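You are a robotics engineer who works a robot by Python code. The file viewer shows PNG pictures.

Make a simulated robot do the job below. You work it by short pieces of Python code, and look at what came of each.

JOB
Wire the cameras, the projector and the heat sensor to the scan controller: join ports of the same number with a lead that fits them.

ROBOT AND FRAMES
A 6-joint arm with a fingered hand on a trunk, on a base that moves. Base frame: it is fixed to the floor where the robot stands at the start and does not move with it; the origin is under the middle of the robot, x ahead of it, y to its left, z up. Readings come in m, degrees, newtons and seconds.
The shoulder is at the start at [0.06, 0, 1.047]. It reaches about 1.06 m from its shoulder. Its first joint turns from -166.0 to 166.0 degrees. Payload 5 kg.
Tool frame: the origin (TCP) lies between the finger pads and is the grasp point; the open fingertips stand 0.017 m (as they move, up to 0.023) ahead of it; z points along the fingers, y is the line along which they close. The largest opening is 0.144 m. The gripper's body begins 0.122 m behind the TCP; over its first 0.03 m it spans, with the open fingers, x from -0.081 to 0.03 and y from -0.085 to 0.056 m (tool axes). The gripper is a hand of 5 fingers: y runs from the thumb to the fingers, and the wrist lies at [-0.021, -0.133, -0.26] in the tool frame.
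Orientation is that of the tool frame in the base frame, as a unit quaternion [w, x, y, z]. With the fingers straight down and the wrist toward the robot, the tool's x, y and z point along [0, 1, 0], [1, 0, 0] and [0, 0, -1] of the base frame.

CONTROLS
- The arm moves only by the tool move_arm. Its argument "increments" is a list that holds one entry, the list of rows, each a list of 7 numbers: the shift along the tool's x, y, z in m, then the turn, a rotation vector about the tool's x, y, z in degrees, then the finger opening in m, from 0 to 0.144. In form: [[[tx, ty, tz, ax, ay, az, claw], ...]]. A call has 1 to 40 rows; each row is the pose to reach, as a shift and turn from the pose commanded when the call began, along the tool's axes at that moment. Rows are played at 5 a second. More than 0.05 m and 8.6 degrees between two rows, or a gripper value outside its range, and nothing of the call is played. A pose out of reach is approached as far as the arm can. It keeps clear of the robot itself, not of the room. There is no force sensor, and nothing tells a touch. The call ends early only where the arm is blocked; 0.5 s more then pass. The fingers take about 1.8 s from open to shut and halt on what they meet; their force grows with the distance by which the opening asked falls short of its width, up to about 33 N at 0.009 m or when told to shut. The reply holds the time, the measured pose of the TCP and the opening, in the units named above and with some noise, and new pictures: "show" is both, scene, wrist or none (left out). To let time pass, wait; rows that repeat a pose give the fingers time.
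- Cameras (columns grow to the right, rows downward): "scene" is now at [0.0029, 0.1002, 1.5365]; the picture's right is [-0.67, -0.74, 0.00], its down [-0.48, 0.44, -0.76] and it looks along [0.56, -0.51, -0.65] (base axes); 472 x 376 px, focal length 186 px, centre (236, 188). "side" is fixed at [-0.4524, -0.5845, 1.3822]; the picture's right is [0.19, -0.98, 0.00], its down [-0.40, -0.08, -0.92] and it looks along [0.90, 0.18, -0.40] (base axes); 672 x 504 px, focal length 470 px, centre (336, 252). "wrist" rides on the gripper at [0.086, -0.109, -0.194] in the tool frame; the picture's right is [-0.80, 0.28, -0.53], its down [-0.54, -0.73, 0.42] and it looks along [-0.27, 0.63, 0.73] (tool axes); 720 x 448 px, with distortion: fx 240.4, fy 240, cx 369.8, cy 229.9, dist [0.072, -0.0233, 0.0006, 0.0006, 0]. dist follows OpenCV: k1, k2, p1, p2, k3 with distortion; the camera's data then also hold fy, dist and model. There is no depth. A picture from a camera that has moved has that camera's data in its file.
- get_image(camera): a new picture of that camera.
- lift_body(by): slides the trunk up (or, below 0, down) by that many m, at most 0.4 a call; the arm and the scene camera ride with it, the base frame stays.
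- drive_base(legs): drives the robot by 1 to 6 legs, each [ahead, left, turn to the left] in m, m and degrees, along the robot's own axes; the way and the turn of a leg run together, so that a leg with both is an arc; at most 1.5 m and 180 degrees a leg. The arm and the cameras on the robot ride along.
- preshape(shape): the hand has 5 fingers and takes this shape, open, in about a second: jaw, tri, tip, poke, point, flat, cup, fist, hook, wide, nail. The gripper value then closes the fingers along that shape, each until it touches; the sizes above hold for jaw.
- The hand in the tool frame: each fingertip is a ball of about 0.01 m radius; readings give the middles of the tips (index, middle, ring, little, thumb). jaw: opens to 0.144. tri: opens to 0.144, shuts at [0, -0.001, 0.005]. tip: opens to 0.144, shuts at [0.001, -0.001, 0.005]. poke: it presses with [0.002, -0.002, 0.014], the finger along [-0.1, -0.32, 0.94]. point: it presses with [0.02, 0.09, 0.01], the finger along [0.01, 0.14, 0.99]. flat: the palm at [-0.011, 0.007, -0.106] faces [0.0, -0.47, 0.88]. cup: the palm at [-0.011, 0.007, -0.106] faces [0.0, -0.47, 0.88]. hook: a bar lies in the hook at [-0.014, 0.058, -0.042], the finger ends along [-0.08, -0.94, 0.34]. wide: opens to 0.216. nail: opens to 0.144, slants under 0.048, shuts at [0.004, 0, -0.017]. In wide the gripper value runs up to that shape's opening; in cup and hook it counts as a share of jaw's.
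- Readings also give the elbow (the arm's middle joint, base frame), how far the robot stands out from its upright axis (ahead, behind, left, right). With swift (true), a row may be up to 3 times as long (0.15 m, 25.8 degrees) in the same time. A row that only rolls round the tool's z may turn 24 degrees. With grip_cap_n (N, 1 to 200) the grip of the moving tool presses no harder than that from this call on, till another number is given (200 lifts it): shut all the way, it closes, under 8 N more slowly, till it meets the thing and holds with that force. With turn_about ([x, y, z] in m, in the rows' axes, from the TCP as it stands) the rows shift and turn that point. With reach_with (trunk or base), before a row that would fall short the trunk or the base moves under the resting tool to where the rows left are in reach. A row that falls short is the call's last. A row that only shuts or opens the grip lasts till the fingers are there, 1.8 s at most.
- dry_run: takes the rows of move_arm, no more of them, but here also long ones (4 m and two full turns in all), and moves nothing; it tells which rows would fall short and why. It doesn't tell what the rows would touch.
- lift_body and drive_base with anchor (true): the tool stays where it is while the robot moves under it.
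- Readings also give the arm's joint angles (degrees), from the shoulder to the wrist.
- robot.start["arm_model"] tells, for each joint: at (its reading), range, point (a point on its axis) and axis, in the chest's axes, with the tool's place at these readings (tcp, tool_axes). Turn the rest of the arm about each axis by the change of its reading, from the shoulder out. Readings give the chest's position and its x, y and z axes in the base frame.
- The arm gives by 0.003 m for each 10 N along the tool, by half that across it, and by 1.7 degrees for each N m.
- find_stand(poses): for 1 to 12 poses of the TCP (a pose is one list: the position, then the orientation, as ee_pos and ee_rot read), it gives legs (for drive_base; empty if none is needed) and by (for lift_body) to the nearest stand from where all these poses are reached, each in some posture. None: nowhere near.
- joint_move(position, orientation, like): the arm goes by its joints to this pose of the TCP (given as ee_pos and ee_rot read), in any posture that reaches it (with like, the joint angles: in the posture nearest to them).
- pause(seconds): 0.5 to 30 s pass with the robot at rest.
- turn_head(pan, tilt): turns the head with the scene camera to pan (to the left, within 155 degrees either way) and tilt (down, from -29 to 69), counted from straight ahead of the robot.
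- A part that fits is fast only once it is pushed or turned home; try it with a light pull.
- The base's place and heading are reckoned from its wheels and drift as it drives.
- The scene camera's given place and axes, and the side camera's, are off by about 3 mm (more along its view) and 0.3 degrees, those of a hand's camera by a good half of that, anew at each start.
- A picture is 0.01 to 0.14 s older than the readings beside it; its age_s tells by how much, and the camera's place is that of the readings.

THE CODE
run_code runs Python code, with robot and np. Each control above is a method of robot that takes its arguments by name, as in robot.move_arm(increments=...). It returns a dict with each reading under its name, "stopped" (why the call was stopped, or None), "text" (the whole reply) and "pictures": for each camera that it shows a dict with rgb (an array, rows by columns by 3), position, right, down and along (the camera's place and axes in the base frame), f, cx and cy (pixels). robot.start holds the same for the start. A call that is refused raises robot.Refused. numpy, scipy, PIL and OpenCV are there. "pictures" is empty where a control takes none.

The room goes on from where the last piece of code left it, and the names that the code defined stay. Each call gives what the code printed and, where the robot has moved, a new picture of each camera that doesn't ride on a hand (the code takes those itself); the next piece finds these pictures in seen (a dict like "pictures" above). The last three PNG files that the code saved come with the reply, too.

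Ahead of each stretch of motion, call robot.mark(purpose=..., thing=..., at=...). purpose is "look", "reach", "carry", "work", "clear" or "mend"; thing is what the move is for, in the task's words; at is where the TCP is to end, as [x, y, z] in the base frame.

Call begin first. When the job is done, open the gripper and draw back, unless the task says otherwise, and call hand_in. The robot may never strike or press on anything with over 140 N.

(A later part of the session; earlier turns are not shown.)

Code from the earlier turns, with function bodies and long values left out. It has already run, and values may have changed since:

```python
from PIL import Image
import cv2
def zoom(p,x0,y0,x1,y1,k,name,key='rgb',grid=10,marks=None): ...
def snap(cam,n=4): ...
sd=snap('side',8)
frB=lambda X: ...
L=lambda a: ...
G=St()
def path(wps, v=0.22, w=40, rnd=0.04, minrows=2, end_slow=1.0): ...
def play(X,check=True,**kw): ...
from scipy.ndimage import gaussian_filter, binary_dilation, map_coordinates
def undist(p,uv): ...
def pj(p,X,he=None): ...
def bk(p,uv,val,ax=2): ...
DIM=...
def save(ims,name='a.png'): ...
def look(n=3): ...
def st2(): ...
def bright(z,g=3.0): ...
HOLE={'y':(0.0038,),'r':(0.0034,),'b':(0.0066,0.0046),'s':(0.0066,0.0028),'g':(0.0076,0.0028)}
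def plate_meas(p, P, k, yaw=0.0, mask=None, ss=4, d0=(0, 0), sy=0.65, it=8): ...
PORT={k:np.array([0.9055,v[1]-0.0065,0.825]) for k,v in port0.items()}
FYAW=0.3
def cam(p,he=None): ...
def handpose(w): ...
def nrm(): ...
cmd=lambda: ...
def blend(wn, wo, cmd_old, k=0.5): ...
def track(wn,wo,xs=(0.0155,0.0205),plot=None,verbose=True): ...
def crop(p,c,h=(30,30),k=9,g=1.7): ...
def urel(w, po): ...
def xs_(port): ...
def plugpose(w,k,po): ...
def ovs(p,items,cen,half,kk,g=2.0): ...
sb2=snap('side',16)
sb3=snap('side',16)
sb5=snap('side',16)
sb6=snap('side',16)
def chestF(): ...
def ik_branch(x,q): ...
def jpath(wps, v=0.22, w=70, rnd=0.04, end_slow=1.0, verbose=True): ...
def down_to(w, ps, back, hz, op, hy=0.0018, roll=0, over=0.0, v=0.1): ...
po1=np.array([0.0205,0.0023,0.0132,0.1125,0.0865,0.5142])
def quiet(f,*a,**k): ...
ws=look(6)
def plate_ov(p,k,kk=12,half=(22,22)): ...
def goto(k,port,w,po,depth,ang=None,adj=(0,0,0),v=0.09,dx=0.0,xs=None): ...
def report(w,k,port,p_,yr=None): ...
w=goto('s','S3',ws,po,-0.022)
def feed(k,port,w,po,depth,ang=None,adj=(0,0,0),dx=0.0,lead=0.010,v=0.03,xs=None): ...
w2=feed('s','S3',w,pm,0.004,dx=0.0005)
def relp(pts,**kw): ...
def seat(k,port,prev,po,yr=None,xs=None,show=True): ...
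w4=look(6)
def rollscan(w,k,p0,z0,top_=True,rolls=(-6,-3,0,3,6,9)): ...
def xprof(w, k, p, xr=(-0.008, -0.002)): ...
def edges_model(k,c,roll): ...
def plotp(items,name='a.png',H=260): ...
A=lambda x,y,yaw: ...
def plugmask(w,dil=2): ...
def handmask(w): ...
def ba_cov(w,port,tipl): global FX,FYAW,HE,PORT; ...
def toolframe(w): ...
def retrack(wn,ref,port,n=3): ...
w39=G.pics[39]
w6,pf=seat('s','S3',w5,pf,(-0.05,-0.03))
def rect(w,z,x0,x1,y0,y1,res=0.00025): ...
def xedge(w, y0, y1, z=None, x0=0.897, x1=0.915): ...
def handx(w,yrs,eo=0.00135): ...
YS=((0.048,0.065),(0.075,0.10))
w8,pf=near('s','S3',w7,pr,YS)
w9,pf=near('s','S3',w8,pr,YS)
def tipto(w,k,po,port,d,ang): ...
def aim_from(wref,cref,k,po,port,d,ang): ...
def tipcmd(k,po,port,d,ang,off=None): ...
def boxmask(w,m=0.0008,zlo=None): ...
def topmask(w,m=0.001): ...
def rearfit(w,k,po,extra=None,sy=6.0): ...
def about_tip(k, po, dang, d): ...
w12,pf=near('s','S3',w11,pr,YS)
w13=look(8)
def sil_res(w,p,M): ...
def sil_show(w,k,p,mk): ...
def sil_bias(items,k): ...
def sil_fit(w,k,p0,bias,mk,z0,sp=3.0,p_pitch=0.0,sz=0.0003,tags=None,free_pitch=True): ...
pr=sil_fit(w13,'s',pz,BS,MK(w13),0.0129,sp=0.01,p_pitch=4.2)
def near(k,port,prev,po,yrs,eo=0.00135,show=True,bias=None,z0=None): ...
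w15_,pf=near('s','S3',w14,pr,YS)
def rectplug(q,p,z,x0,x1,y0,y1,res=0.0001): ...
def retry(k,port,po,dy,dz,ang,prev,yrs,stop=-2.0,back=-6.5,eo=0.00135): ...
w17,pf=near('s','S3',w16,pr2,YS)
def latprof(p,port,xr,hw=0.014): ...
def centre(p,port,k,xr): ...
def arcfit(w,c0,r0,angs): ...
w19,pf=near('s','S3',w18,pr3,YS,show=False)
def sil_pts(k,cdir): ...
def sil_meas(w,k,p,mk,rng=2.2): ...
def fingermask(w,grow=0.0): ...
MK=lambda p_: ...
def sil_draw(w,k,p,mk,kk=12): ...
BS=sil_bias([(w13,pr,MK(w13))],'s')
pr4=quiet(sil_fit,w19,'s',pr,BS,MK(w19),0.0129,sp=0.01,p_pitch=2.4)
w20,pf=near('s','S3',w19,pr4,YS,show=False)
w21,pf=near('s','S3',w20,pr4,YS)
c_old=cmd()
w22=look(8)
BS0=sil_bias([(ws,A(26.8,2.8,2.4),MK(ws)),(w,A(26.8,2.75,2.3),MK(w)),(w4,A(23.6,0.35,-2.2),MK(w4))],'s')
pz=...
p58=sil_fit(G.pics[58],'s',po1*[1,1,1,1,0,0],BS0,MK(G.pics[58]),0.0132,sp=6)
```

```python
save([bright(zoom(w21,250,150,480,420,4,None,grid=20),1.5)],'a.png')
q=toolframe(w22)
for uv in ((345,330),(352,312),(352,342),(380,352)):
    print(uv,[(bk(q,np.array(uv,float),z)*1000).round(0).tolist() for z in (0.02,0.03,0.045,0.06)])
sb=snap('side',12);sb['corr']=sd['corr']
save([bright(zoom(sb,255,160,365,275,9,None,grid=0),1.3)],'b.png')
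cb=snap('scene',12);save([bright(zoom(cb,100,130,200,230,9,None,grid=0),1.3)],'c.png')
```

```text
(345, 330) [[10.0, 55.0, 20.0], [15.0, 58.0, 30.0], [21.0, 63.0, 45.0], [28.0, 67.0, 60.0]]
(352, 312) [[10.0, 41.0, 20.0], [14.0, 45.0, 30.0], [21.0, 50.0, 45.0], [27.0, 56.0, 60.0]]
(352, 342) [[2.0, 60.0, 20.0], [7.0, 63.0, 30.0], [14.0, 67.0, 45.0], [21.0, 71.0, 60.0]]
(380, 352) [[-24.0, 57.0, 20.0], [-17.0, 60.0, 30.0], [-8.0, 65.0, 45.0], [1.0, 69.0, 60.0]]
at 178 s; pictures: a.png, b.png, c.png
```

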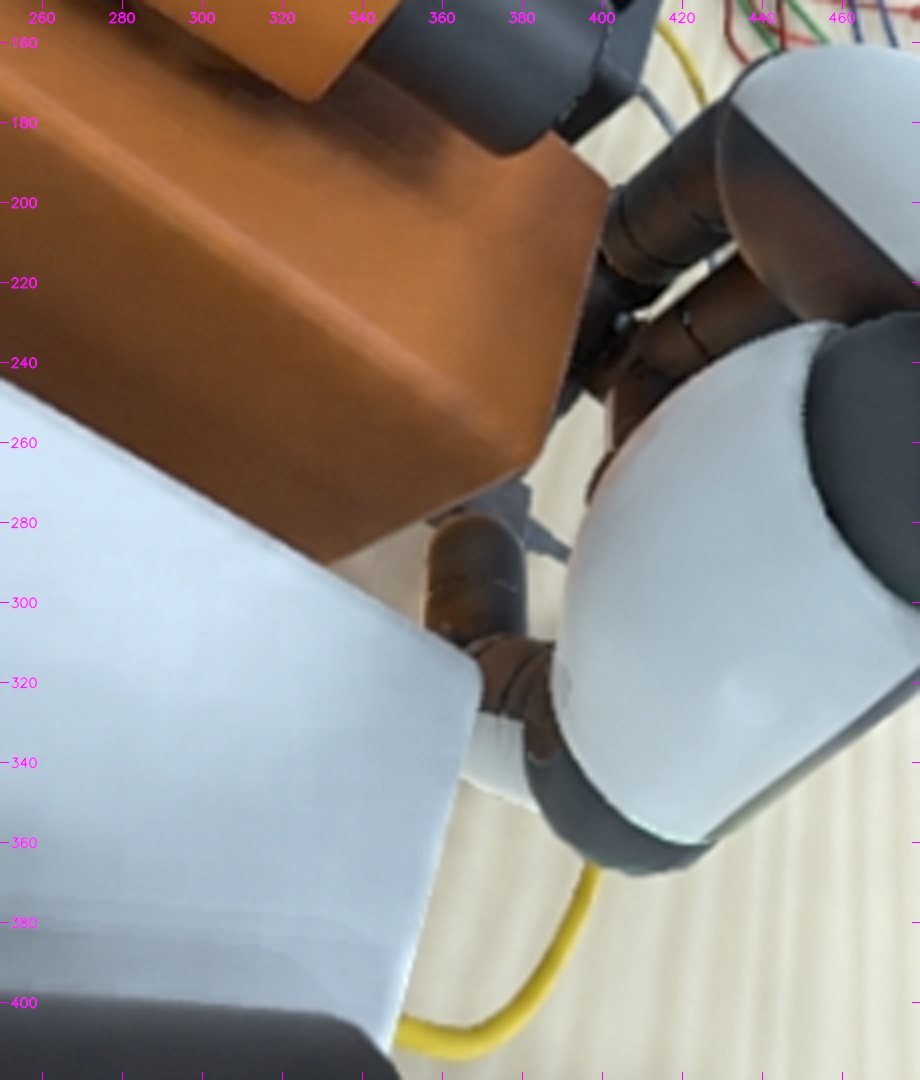

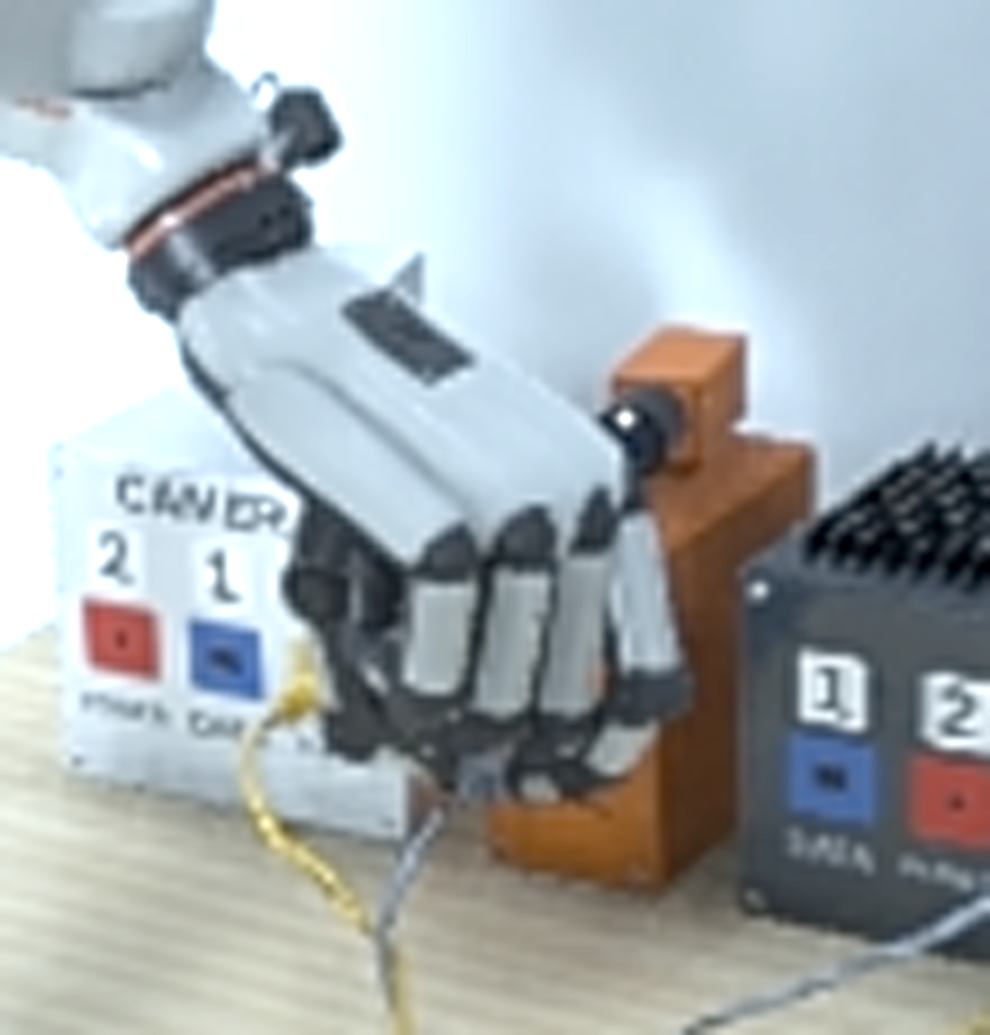

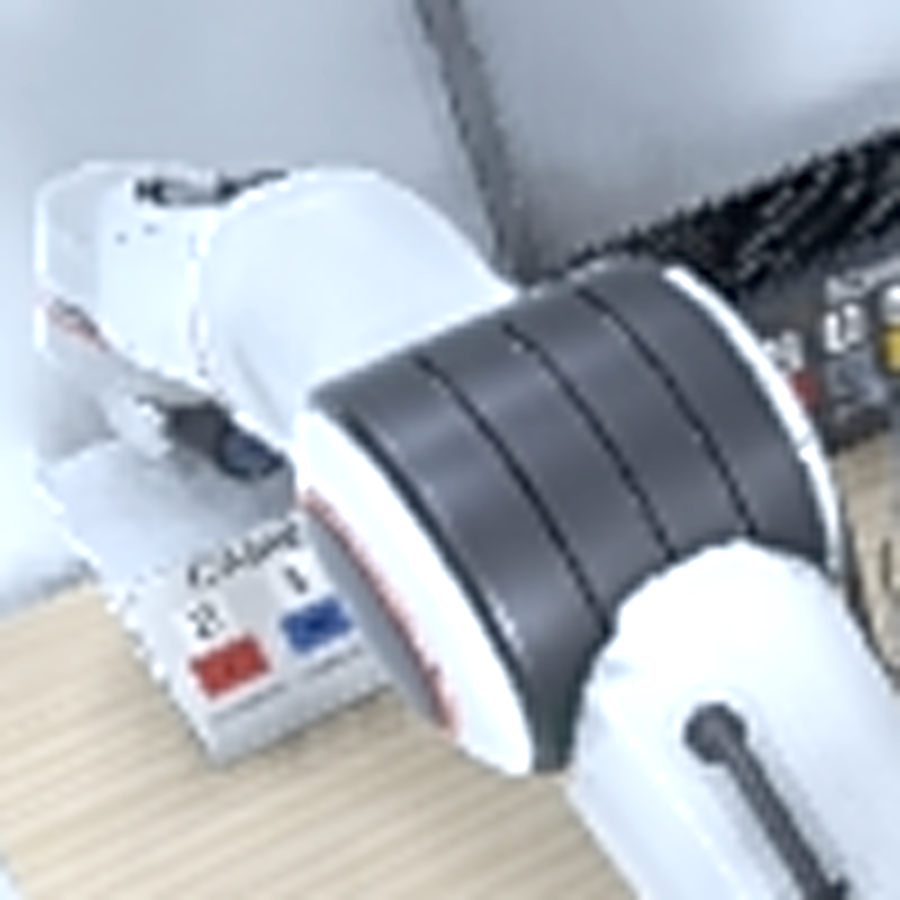

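```python
fits={}
for p_,p0 in ((G.pics[58],p58),(ws,A(26.8,2.8,2.4)),(w,A(26.8,2.8,2.4)),(w4,A(23.6,0.35,-2.2)),(w13,pr),(w22,pr4)):
    pz=quiet(sil_fit,p_,'s',p0,BS0,MK(p_),0.0129,sp=6);fits[p_['i']]=pz;M=sil_meas(p_,'s',pz,MK(p_));r=sil_res(p_,pz,M)
    wd=[np.mean([r[i]-BS0[i] for i,m in enumerate(M) if m is not None and i in BS0 and m[3]==tg] or [np.nan]) for tg in ('L','R','cL','cR','rear','front')]
    print(p_['i'],'urel',round(urel(p_,pz)[0]*1000,2),'res',np.round(wd,2))
sb=snap('side',24);sb['corr']=sd['corr'];pz=fits[w22['i']];ims=[]
for dz in (0,0.002):
    p_=pz.copy();c0=cam(toolframe(w22))[0];p_[:3]+=(c0-p_[:3])*dz/(c0[2]-p_[2]);pp=plugpose(w22,'s',p_);o=ovs(sb,[('s',pp)],pj(sb,plugpose(w22,'s',pz)[:3]+[-0.03,0,0]),(12,12),20,2.2);ims+=o if dz==0 else o[1:]
save(ims,'a.png')
```

```text
58 urel 10.27 res [-0.03 -0.06 -0.07 -0.04  0.02  0.02]
88 urel 9.99 res [ 0.    0.     nan -0.   -0.   -0.03]
89 urel 9.94 res [-0.   -0.    0.01  0.   -0.   -0.  ]
92 urel 10.34 res [-0.01 -0.04 -0.06 -0.05  0.02  0.02]
102 urel 10.06 res [-0.02 -0.03 -0.06 -0.03 -0.01 -0.02]
111 urel 10.07 res [-0.   -0.01 -0.01 -0.01 -0.   -0.01]
at 178 s; pictures: a.png
```

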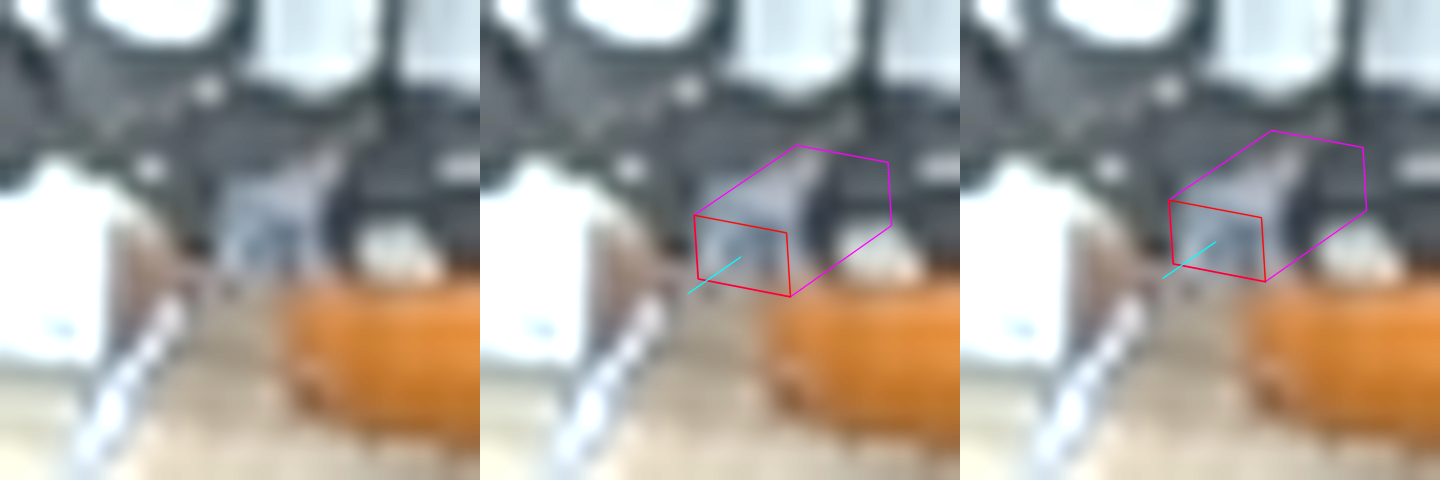

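```python
pairs=[(sb2,70),(sb3,71),(sb5,73),(sb6,74)]
for s_,i in pairs:
    s_['corr']=sd['corr'];quiet(retrack,G.pics[i],w39,'C3')
def patch_c(s_,c0):
    Y=s_['rgb'].astype(float)@[.299,.587,.114];c=np.array(c0,float)
    from scipy.ndimage import label
    x0,y0=int(c[0])-13,int(c[1])-11;P=Y[y0:y0+23,x0:x0+27];lab,n=label(P<0.55*np.percentile(P,75));l=lab[11,13]
    m=binary_dilation(lab==l,iterations=2);bg=np.median(P[binary_dilation(m,iterations=1)&~m]);fg=np.median(P[lab==l]);a=np.clip((bg-P)/(bg-fg),-0.3,1.3)*m
    yy,xx=np.mgrid[:23,:27];return np.array([x0+(a*xx).sum()/a.sum(),y0+(a*yy).sum()/a.sum()]),a.sum()
c22,_=patch_c(sb,(300,197));print(c22,_)
o,R=handpose(w22);c,Rc=cam(sb);d=Rc@undist(sb,c22);ol=R.T@(c-o);dl=R.T@d
for xh in (-0.045,-0.03,-0.015):
    h=ol+dl*(xh-ol[0])/dl[0];print('patch in hand',h.round(4),end=' ')
    for s_,i in pairs:
        o2,R2=handpose(G.pics[i]);u=pj(s_,o2+R2@h);cc,ar=patch_c(s_,u);print((cc-u).round(2),round(ar),end=' ')
    print()
save([crop(sb,c22,(20,16),12,1.0),crop(sb6,cc,(20,16),12,1.0)],'a.png')
```

```text
[299.483  196.8789] 76.14578347524319
patch in hand [-0.045   0.0001  0.1771] [-1.56 -0.36] 75 [-1.62 -0.51] 77 [-1.29 -0.66] 80 [-1.84 -0.46] 76 
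patch in hand [-0.03    0.0091  0.1726] [-0.63 -0.09] 75 [-0.71 -0.24] 77 [-0.48 -0.32] 80 [-0.9 -0.2] 76 
patch in hand [-0.015   0.0182  0.168 ] [0.27 0.17] 75 [0.18 0.03] 77 [0.3  0.02] 80 [0.01 0.05] 76
at 178 s; pictures: a.png
```

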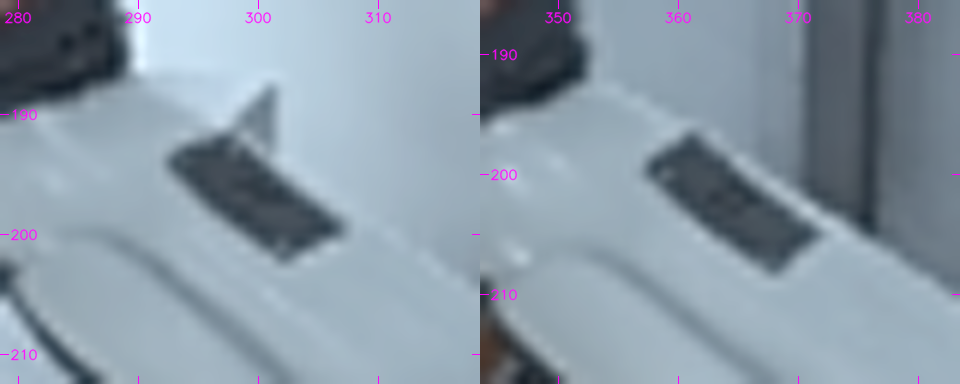

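```python
pr=fits[w22['i']].copy();BS=sil_bias([(w22,pr,MK(w22))],'s');YS=((0.047,0.056),(0.056,0.065))
OFF=np.array([0.0013,-0.0011,-0.0006])
t=tipcmd('s',pr,'S3',(-3.0,-0.75,-1.0),(-0.5,0.5,-1.5));m=t.copy();m[:3]-=0.009*nrm();print((t-cmd())[:3]*1000,t[3:])
robot.mark(purpose='carry',thing='grey lead, plug for sensor port 3',at=L(frB(t[:3])))
play(path([[*m,0],[*t,0]],v=0.04,w=15,rnd=0.003));w23,pf=near('s','S3',w22,pr,YS,show=False)
HP=np.array([-0.018,0.0164,0.1689])
def patch_chk(w,n=12):
    s_=snap('side',n);s_['corr']=sd['corr'];o,R=handpose(w);u=pj(s_,o+R@HP);cc,ar=patch_c(s_,u);print('patch',(cc-u).round(2),round(ar));return cc-u
patch_chk(w23)
```

```text
[22.3191 -0.0395 -2.0082] [ 1.9059 -2.8684 -1.6136]
dev [ 0.8  0.8 -0.8] thumb 0.0034 idx 0.0036 open 0.0109 hand-cmd [ 0.48 -1.38 -0.88]
plug change [0.01 0.   0.07] >> tip [-3.8  -0.99 -1.31] [-0.2  0.5 -2. ] if unmoved [-3.81 -1.   -1.31]
patch [0.05 0.04] 70
at 180 s; pictures: scene, side
```

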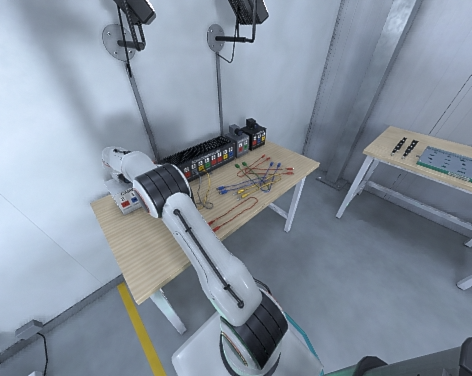

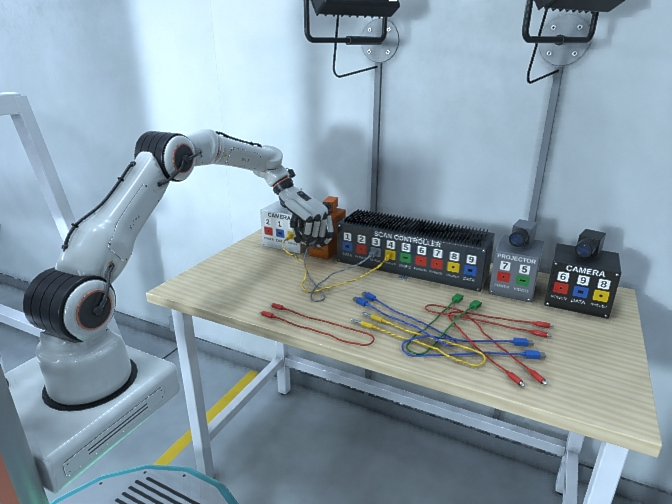

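```python
import inspect
Image.fromarray(w23['rgb']).resize((1440,896),Image.LANCZOS).save('a.png')
s_=snap('side',6);Image.fromarray(s_['rgb']).resize((1344,1008),Image.LANCZOS).save('b.png')
Image.fromarray(ws['rgb']).resize((1440,896),Image.LANCZOS).save('c.png')
```

```text
at 180 s; pictures: a.png, b.png, c.png
```

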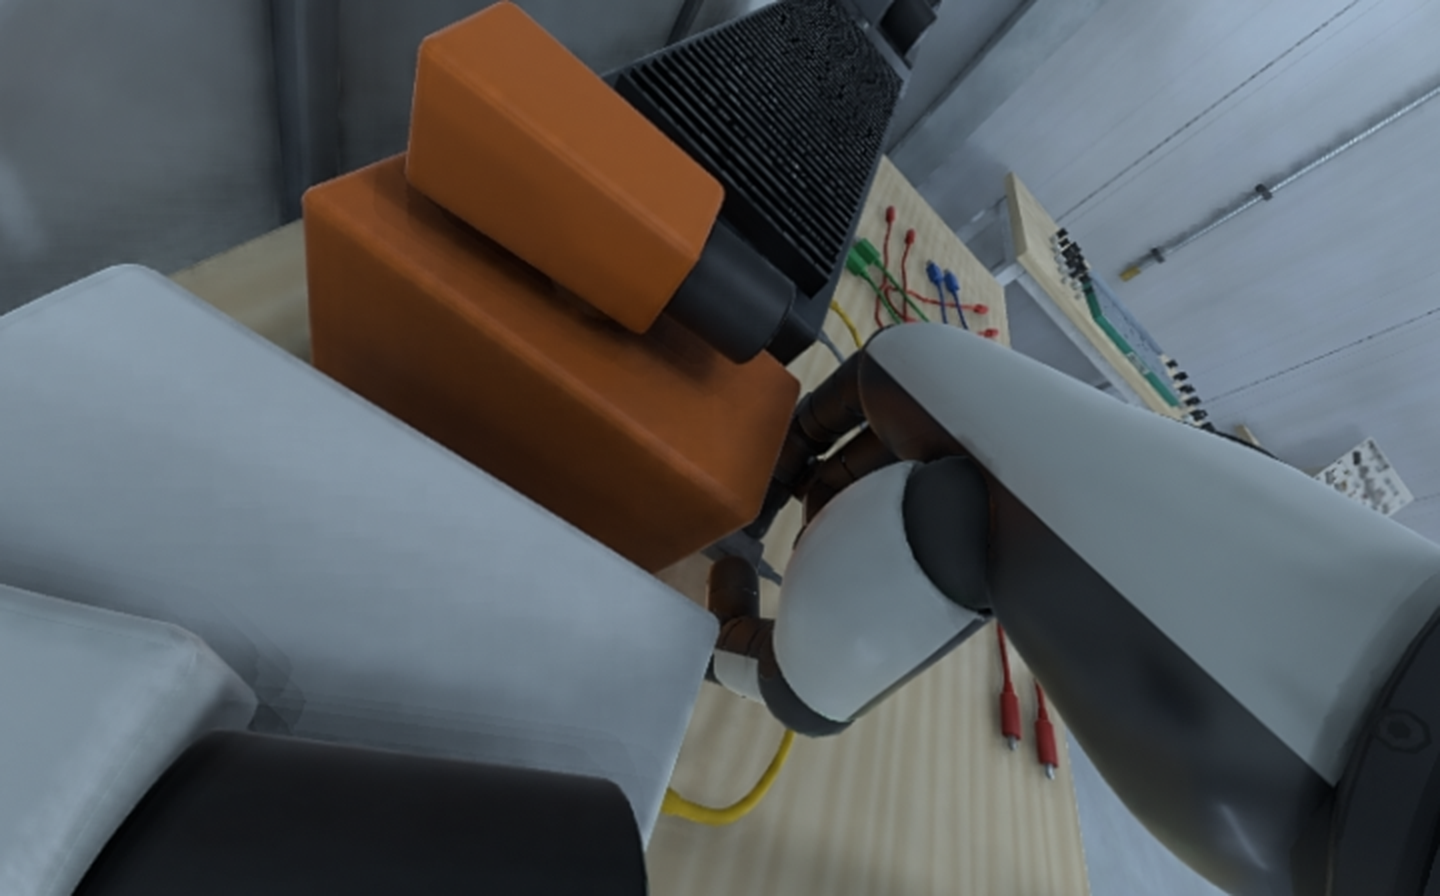

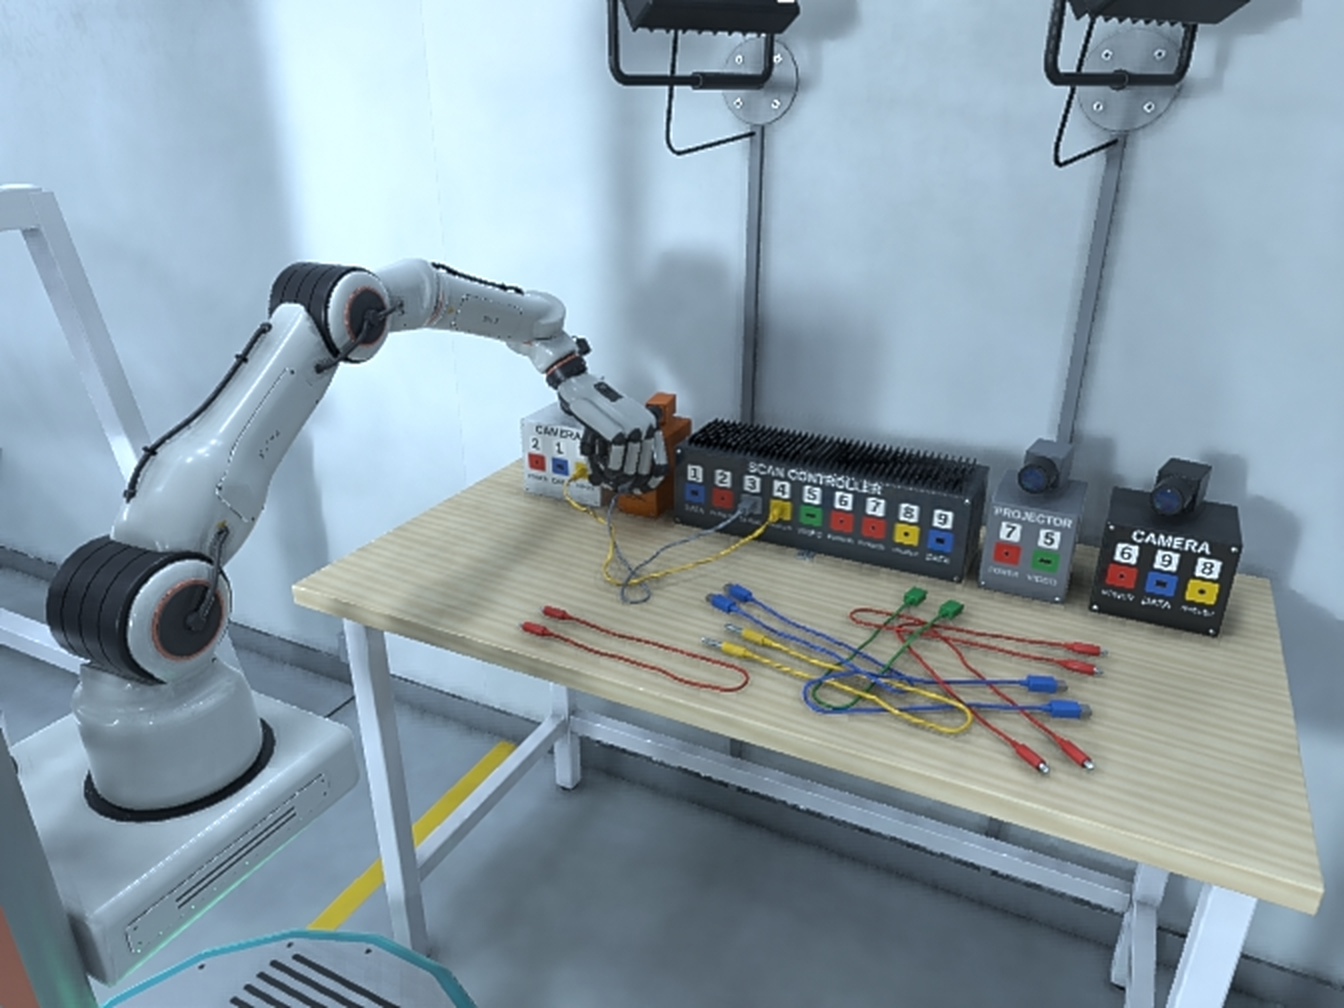

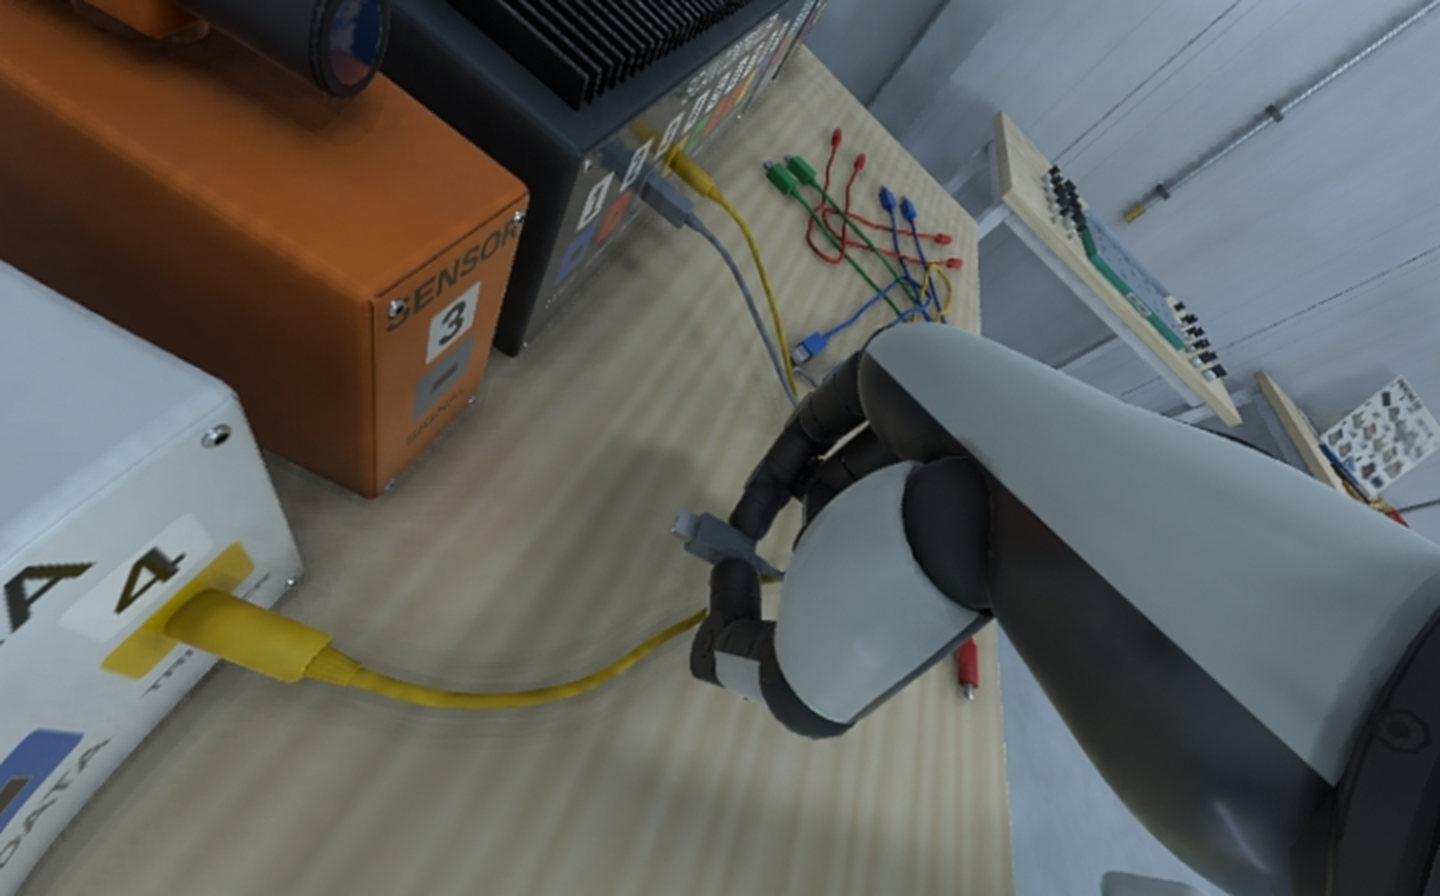

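```python
save([crop(ws,(362,272),(34,28),10,2.0),crop(w22,(362,272),(34,28),10,2.0)],'a.png')
save([crop(ws,(224,188),(26,26),13,1.8),crop(w23,(362,272),(34,26),13,2.2)],'b.png')
print(HOLE,DIM)
```

```text
{'y': (0.0038,), 'r': (0.0034,), 'b': (0.0066, 0.0046), 's': (0.0066, 0.0028), 'g': (0.0076, 0.0028)} {'y': [0.029, 0.0031, 0.0031, 0.0297, 0.0064, 0.0064], 'r': [0.0095, 0.00275, 0.00275, 0.03, 0.006, 0.006], 'b': [0.012, 0.006, 0.0035, 0.03, 0.009, 0.007], 'g': [np.float64(0.009059399999999999), np.float64(0.0070462), np.float64(0.00221452), np.float64(0.029694699999999997), np.float64(0.009864679999999999), np.float64(0.005536299999999999)], 's': [np.float64(0.008809926295444236), np.float64(0.0057707627479470554), np.float64(0.0022), np.float64(0.02959980342149776), np.float64(0.008156595133847751), np.float64(0.005235658612507718)]}
at 180 s; pictures: a.png, b.png
```

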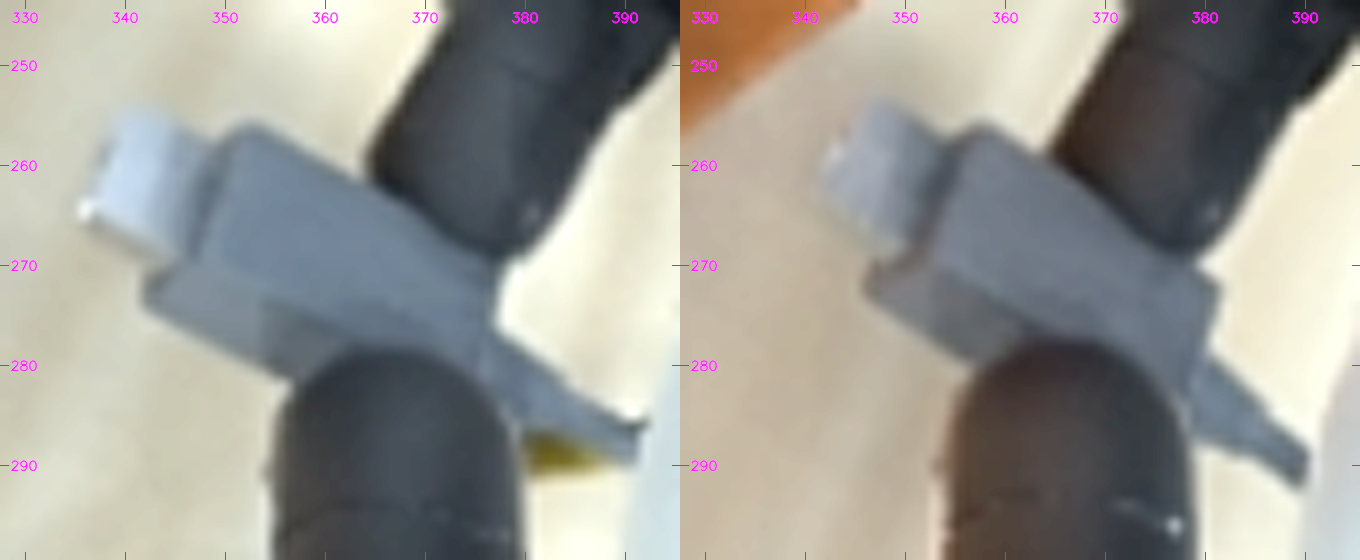

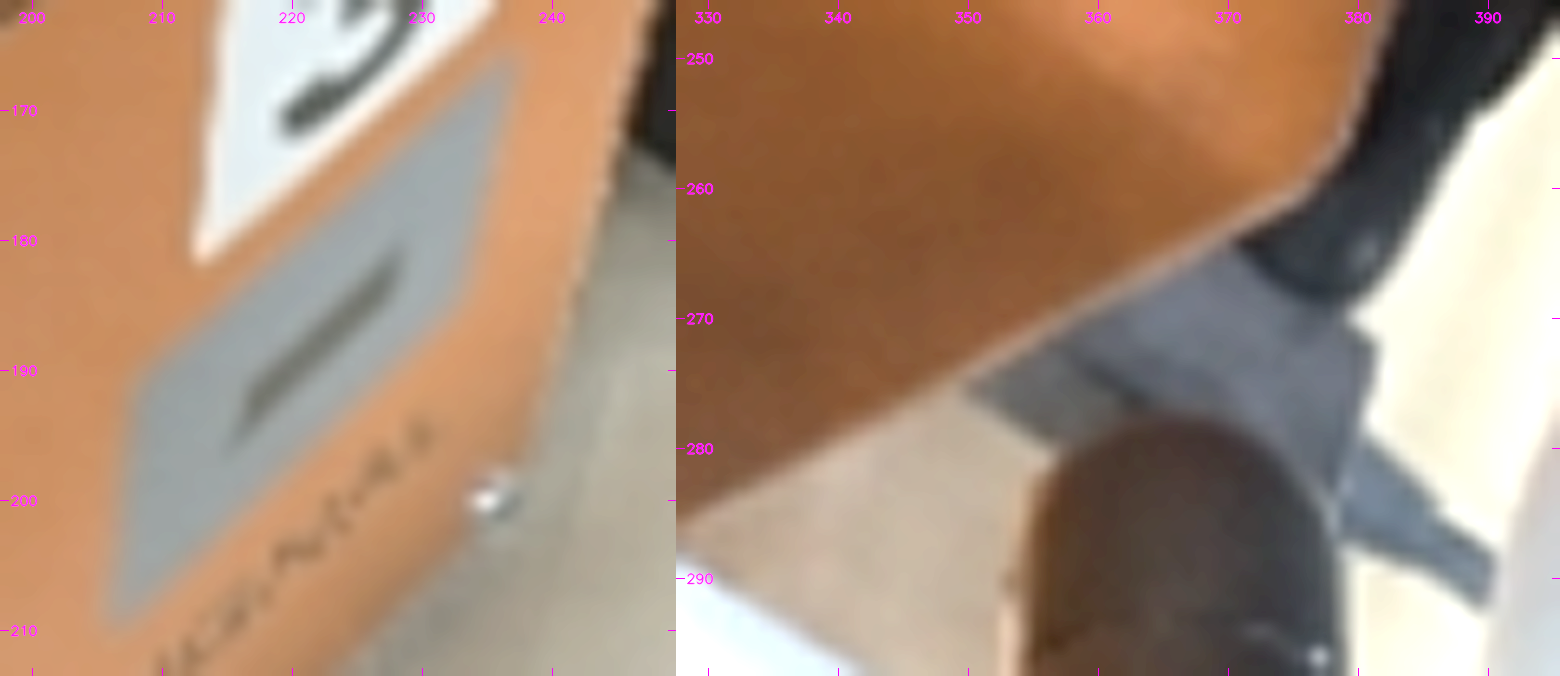

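```python
robot.mark(purpose='work',thing='grey lead into port 3 of the heat sensor',at=L(frB(G.cp+0.0055*nrm())))
relp([(1.8,0.2,0.25),(3.7,0.25,0.3),(5.5,0.25,0.3)])
w24,p24=near('s','S3',w23,pr,YS)
```

```text
dev [-1.3 -1.  -0.8] thumb 0.0019 idx 0.0036 open 0.0109 hand-cmd [-1.23 -2.6  -1.25]
plug change [-1.44  1.2   3.69] >> tip [-1.48 -0.26 -1.52] [ 3.4  0.2 -1.8] if unmoved [ 0.02 -1.98 -1.45]
at 181 s; pictures: scene, side, a.png
```

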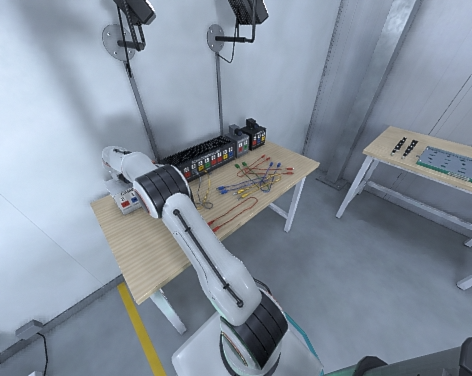

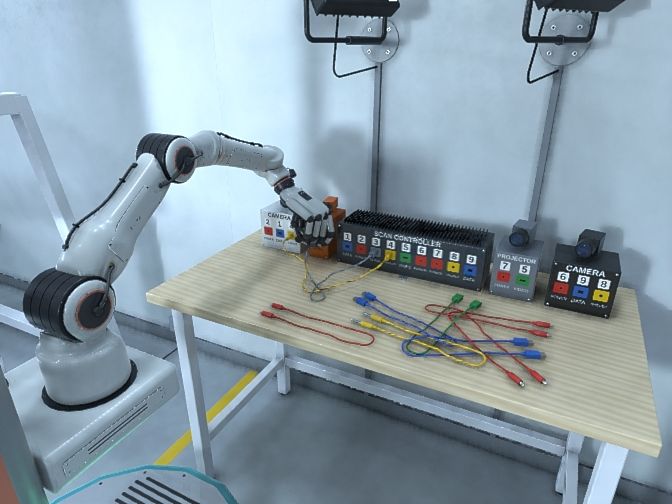

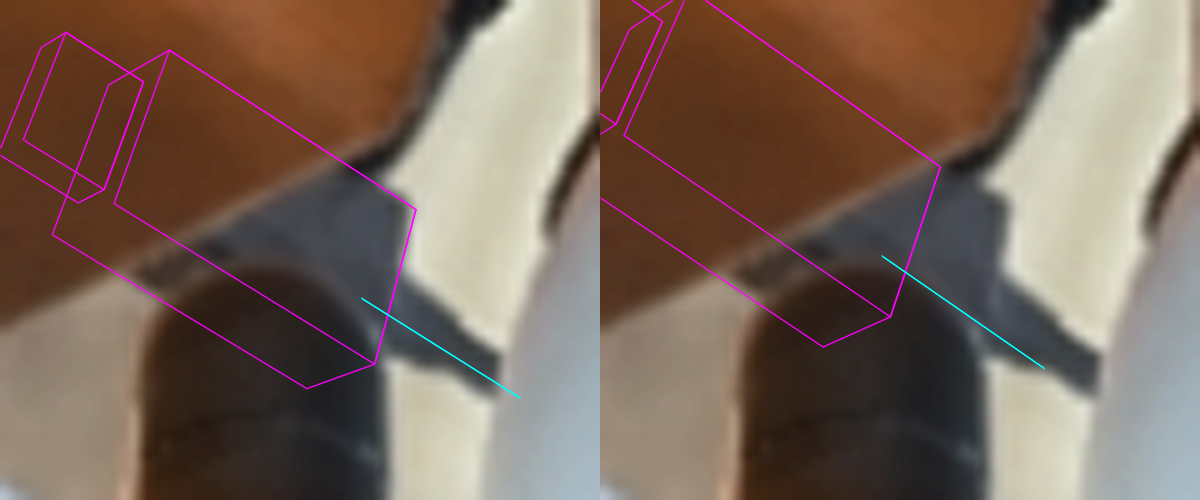

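```python
s_=snap('side',10);s_['corr']=sd['corr']
save([crop(w24,(410,175),(55,55),6,2.2),crop(ws,(170,40),(55,40),6,2.0)[:660] if False else cv2.resize(crop(ws,(165,55),(55,55),6,2.0),(660,660))],'a.png')
save([crop(s_,(322,222),(40,36),9,1.3),crop(sd,(330,222),(40,36),9,1.3)],'b.png')
print(G.tips,G.mp,G.mpar)
r=plate_meas(ws,PORT['S3'],'s',FYAW);print(r,(bk(ws,r[0],PORT['S3'][0],0)-PORT['S3'])*1000)
```

```text
[[ 0.0036  0.015  -0.0168]
 [ 0.0019 -0.0166 -0.0175]] [ 0.874  -0.0262  0.8074] [ 1.9448 -2.9178 -1.6812]
(array([221.7871, 187.8981]), array([ 0.0411, -0.02  ]), array([0.0375, 0.0488]), np.float64(2.1674510274565257)) [ 0.     -0.0496 -0.0281]
at 181 s; pictures: a.png, b.png
```

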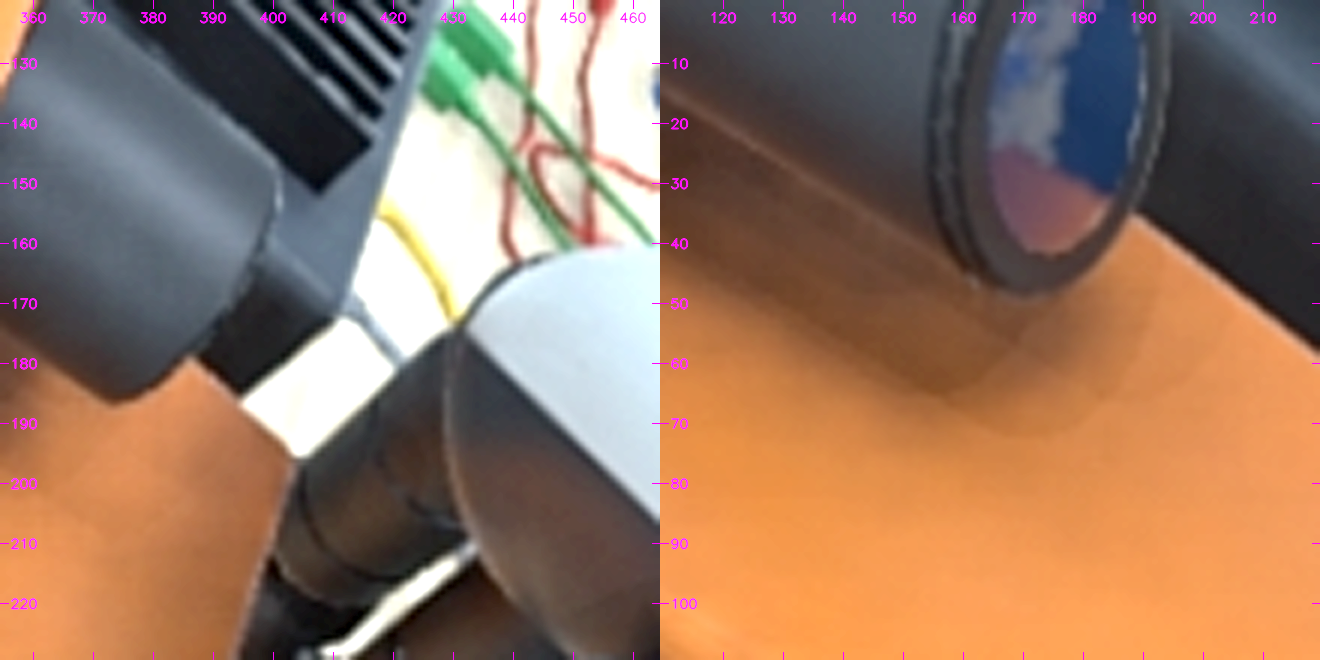

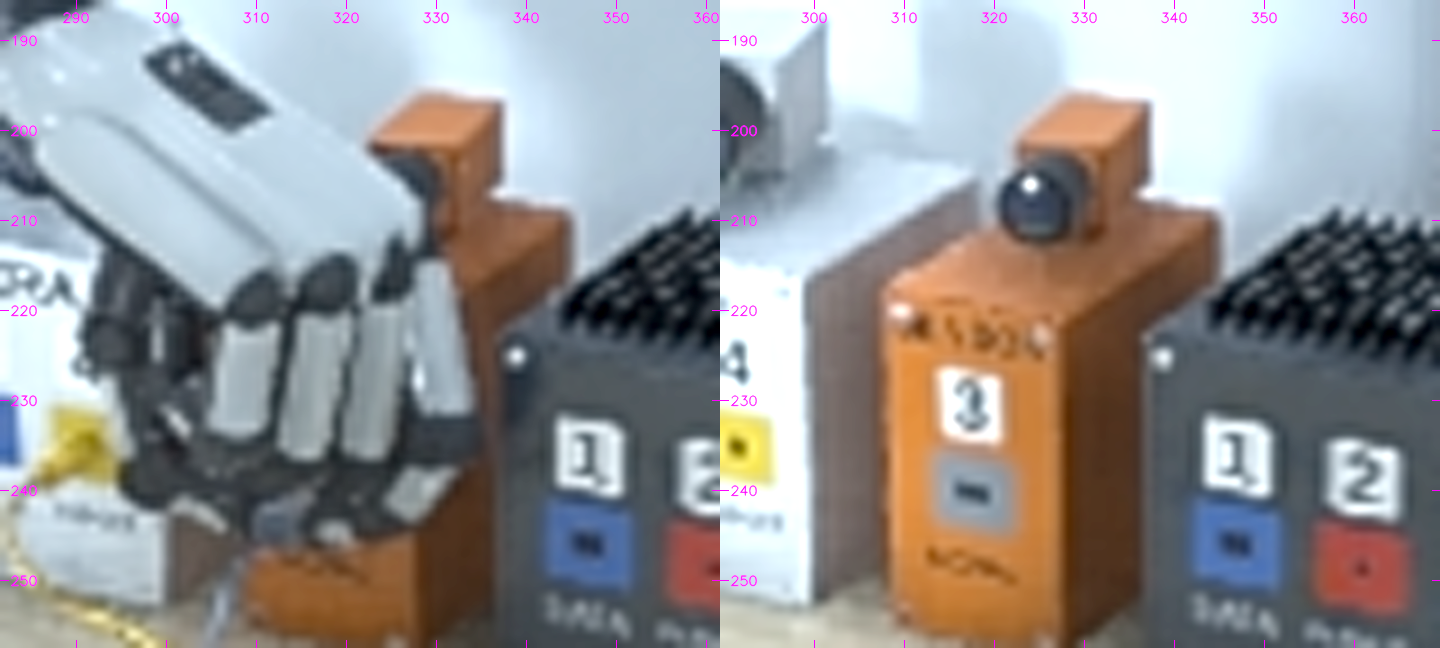

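```python
robot.mark(purpose='mend',thing='grey lead into port 3 of the heat sensor',at=L(frB(G.cp-0.004*nrm())))
pg=pr.copy();pg[0]-=0.0005;pg[1]+=0.0003;pg[3]+=1.0
w25,p25=retry('s','S3',pg,0.5,-0.4,(8,0,-1.3),w23,YS,stop=-3.4,back=-5.0)
print(p25,G.cpar)
```

```text
dev [ 2.1 -1.  -1.8] thumb 0.0047 idx 0.0036 open 0.011 hand-cmd [ 2.01 -1.96 -1.87]
plug change [ 0.42 -0.29 -0.98] >> tip [-2.17 -0.8  -1.73] [ 7.1 -0.1 -1.7] if unmoved [-2.65 -0.43 -1.74]
[ 0.0229  0.0002  0.0139 -2.2084  3.0899  0.    ] [ 9.4191 -3.3394 -1.449 ]
at 183 s; pictures: scene, side, a.png
```

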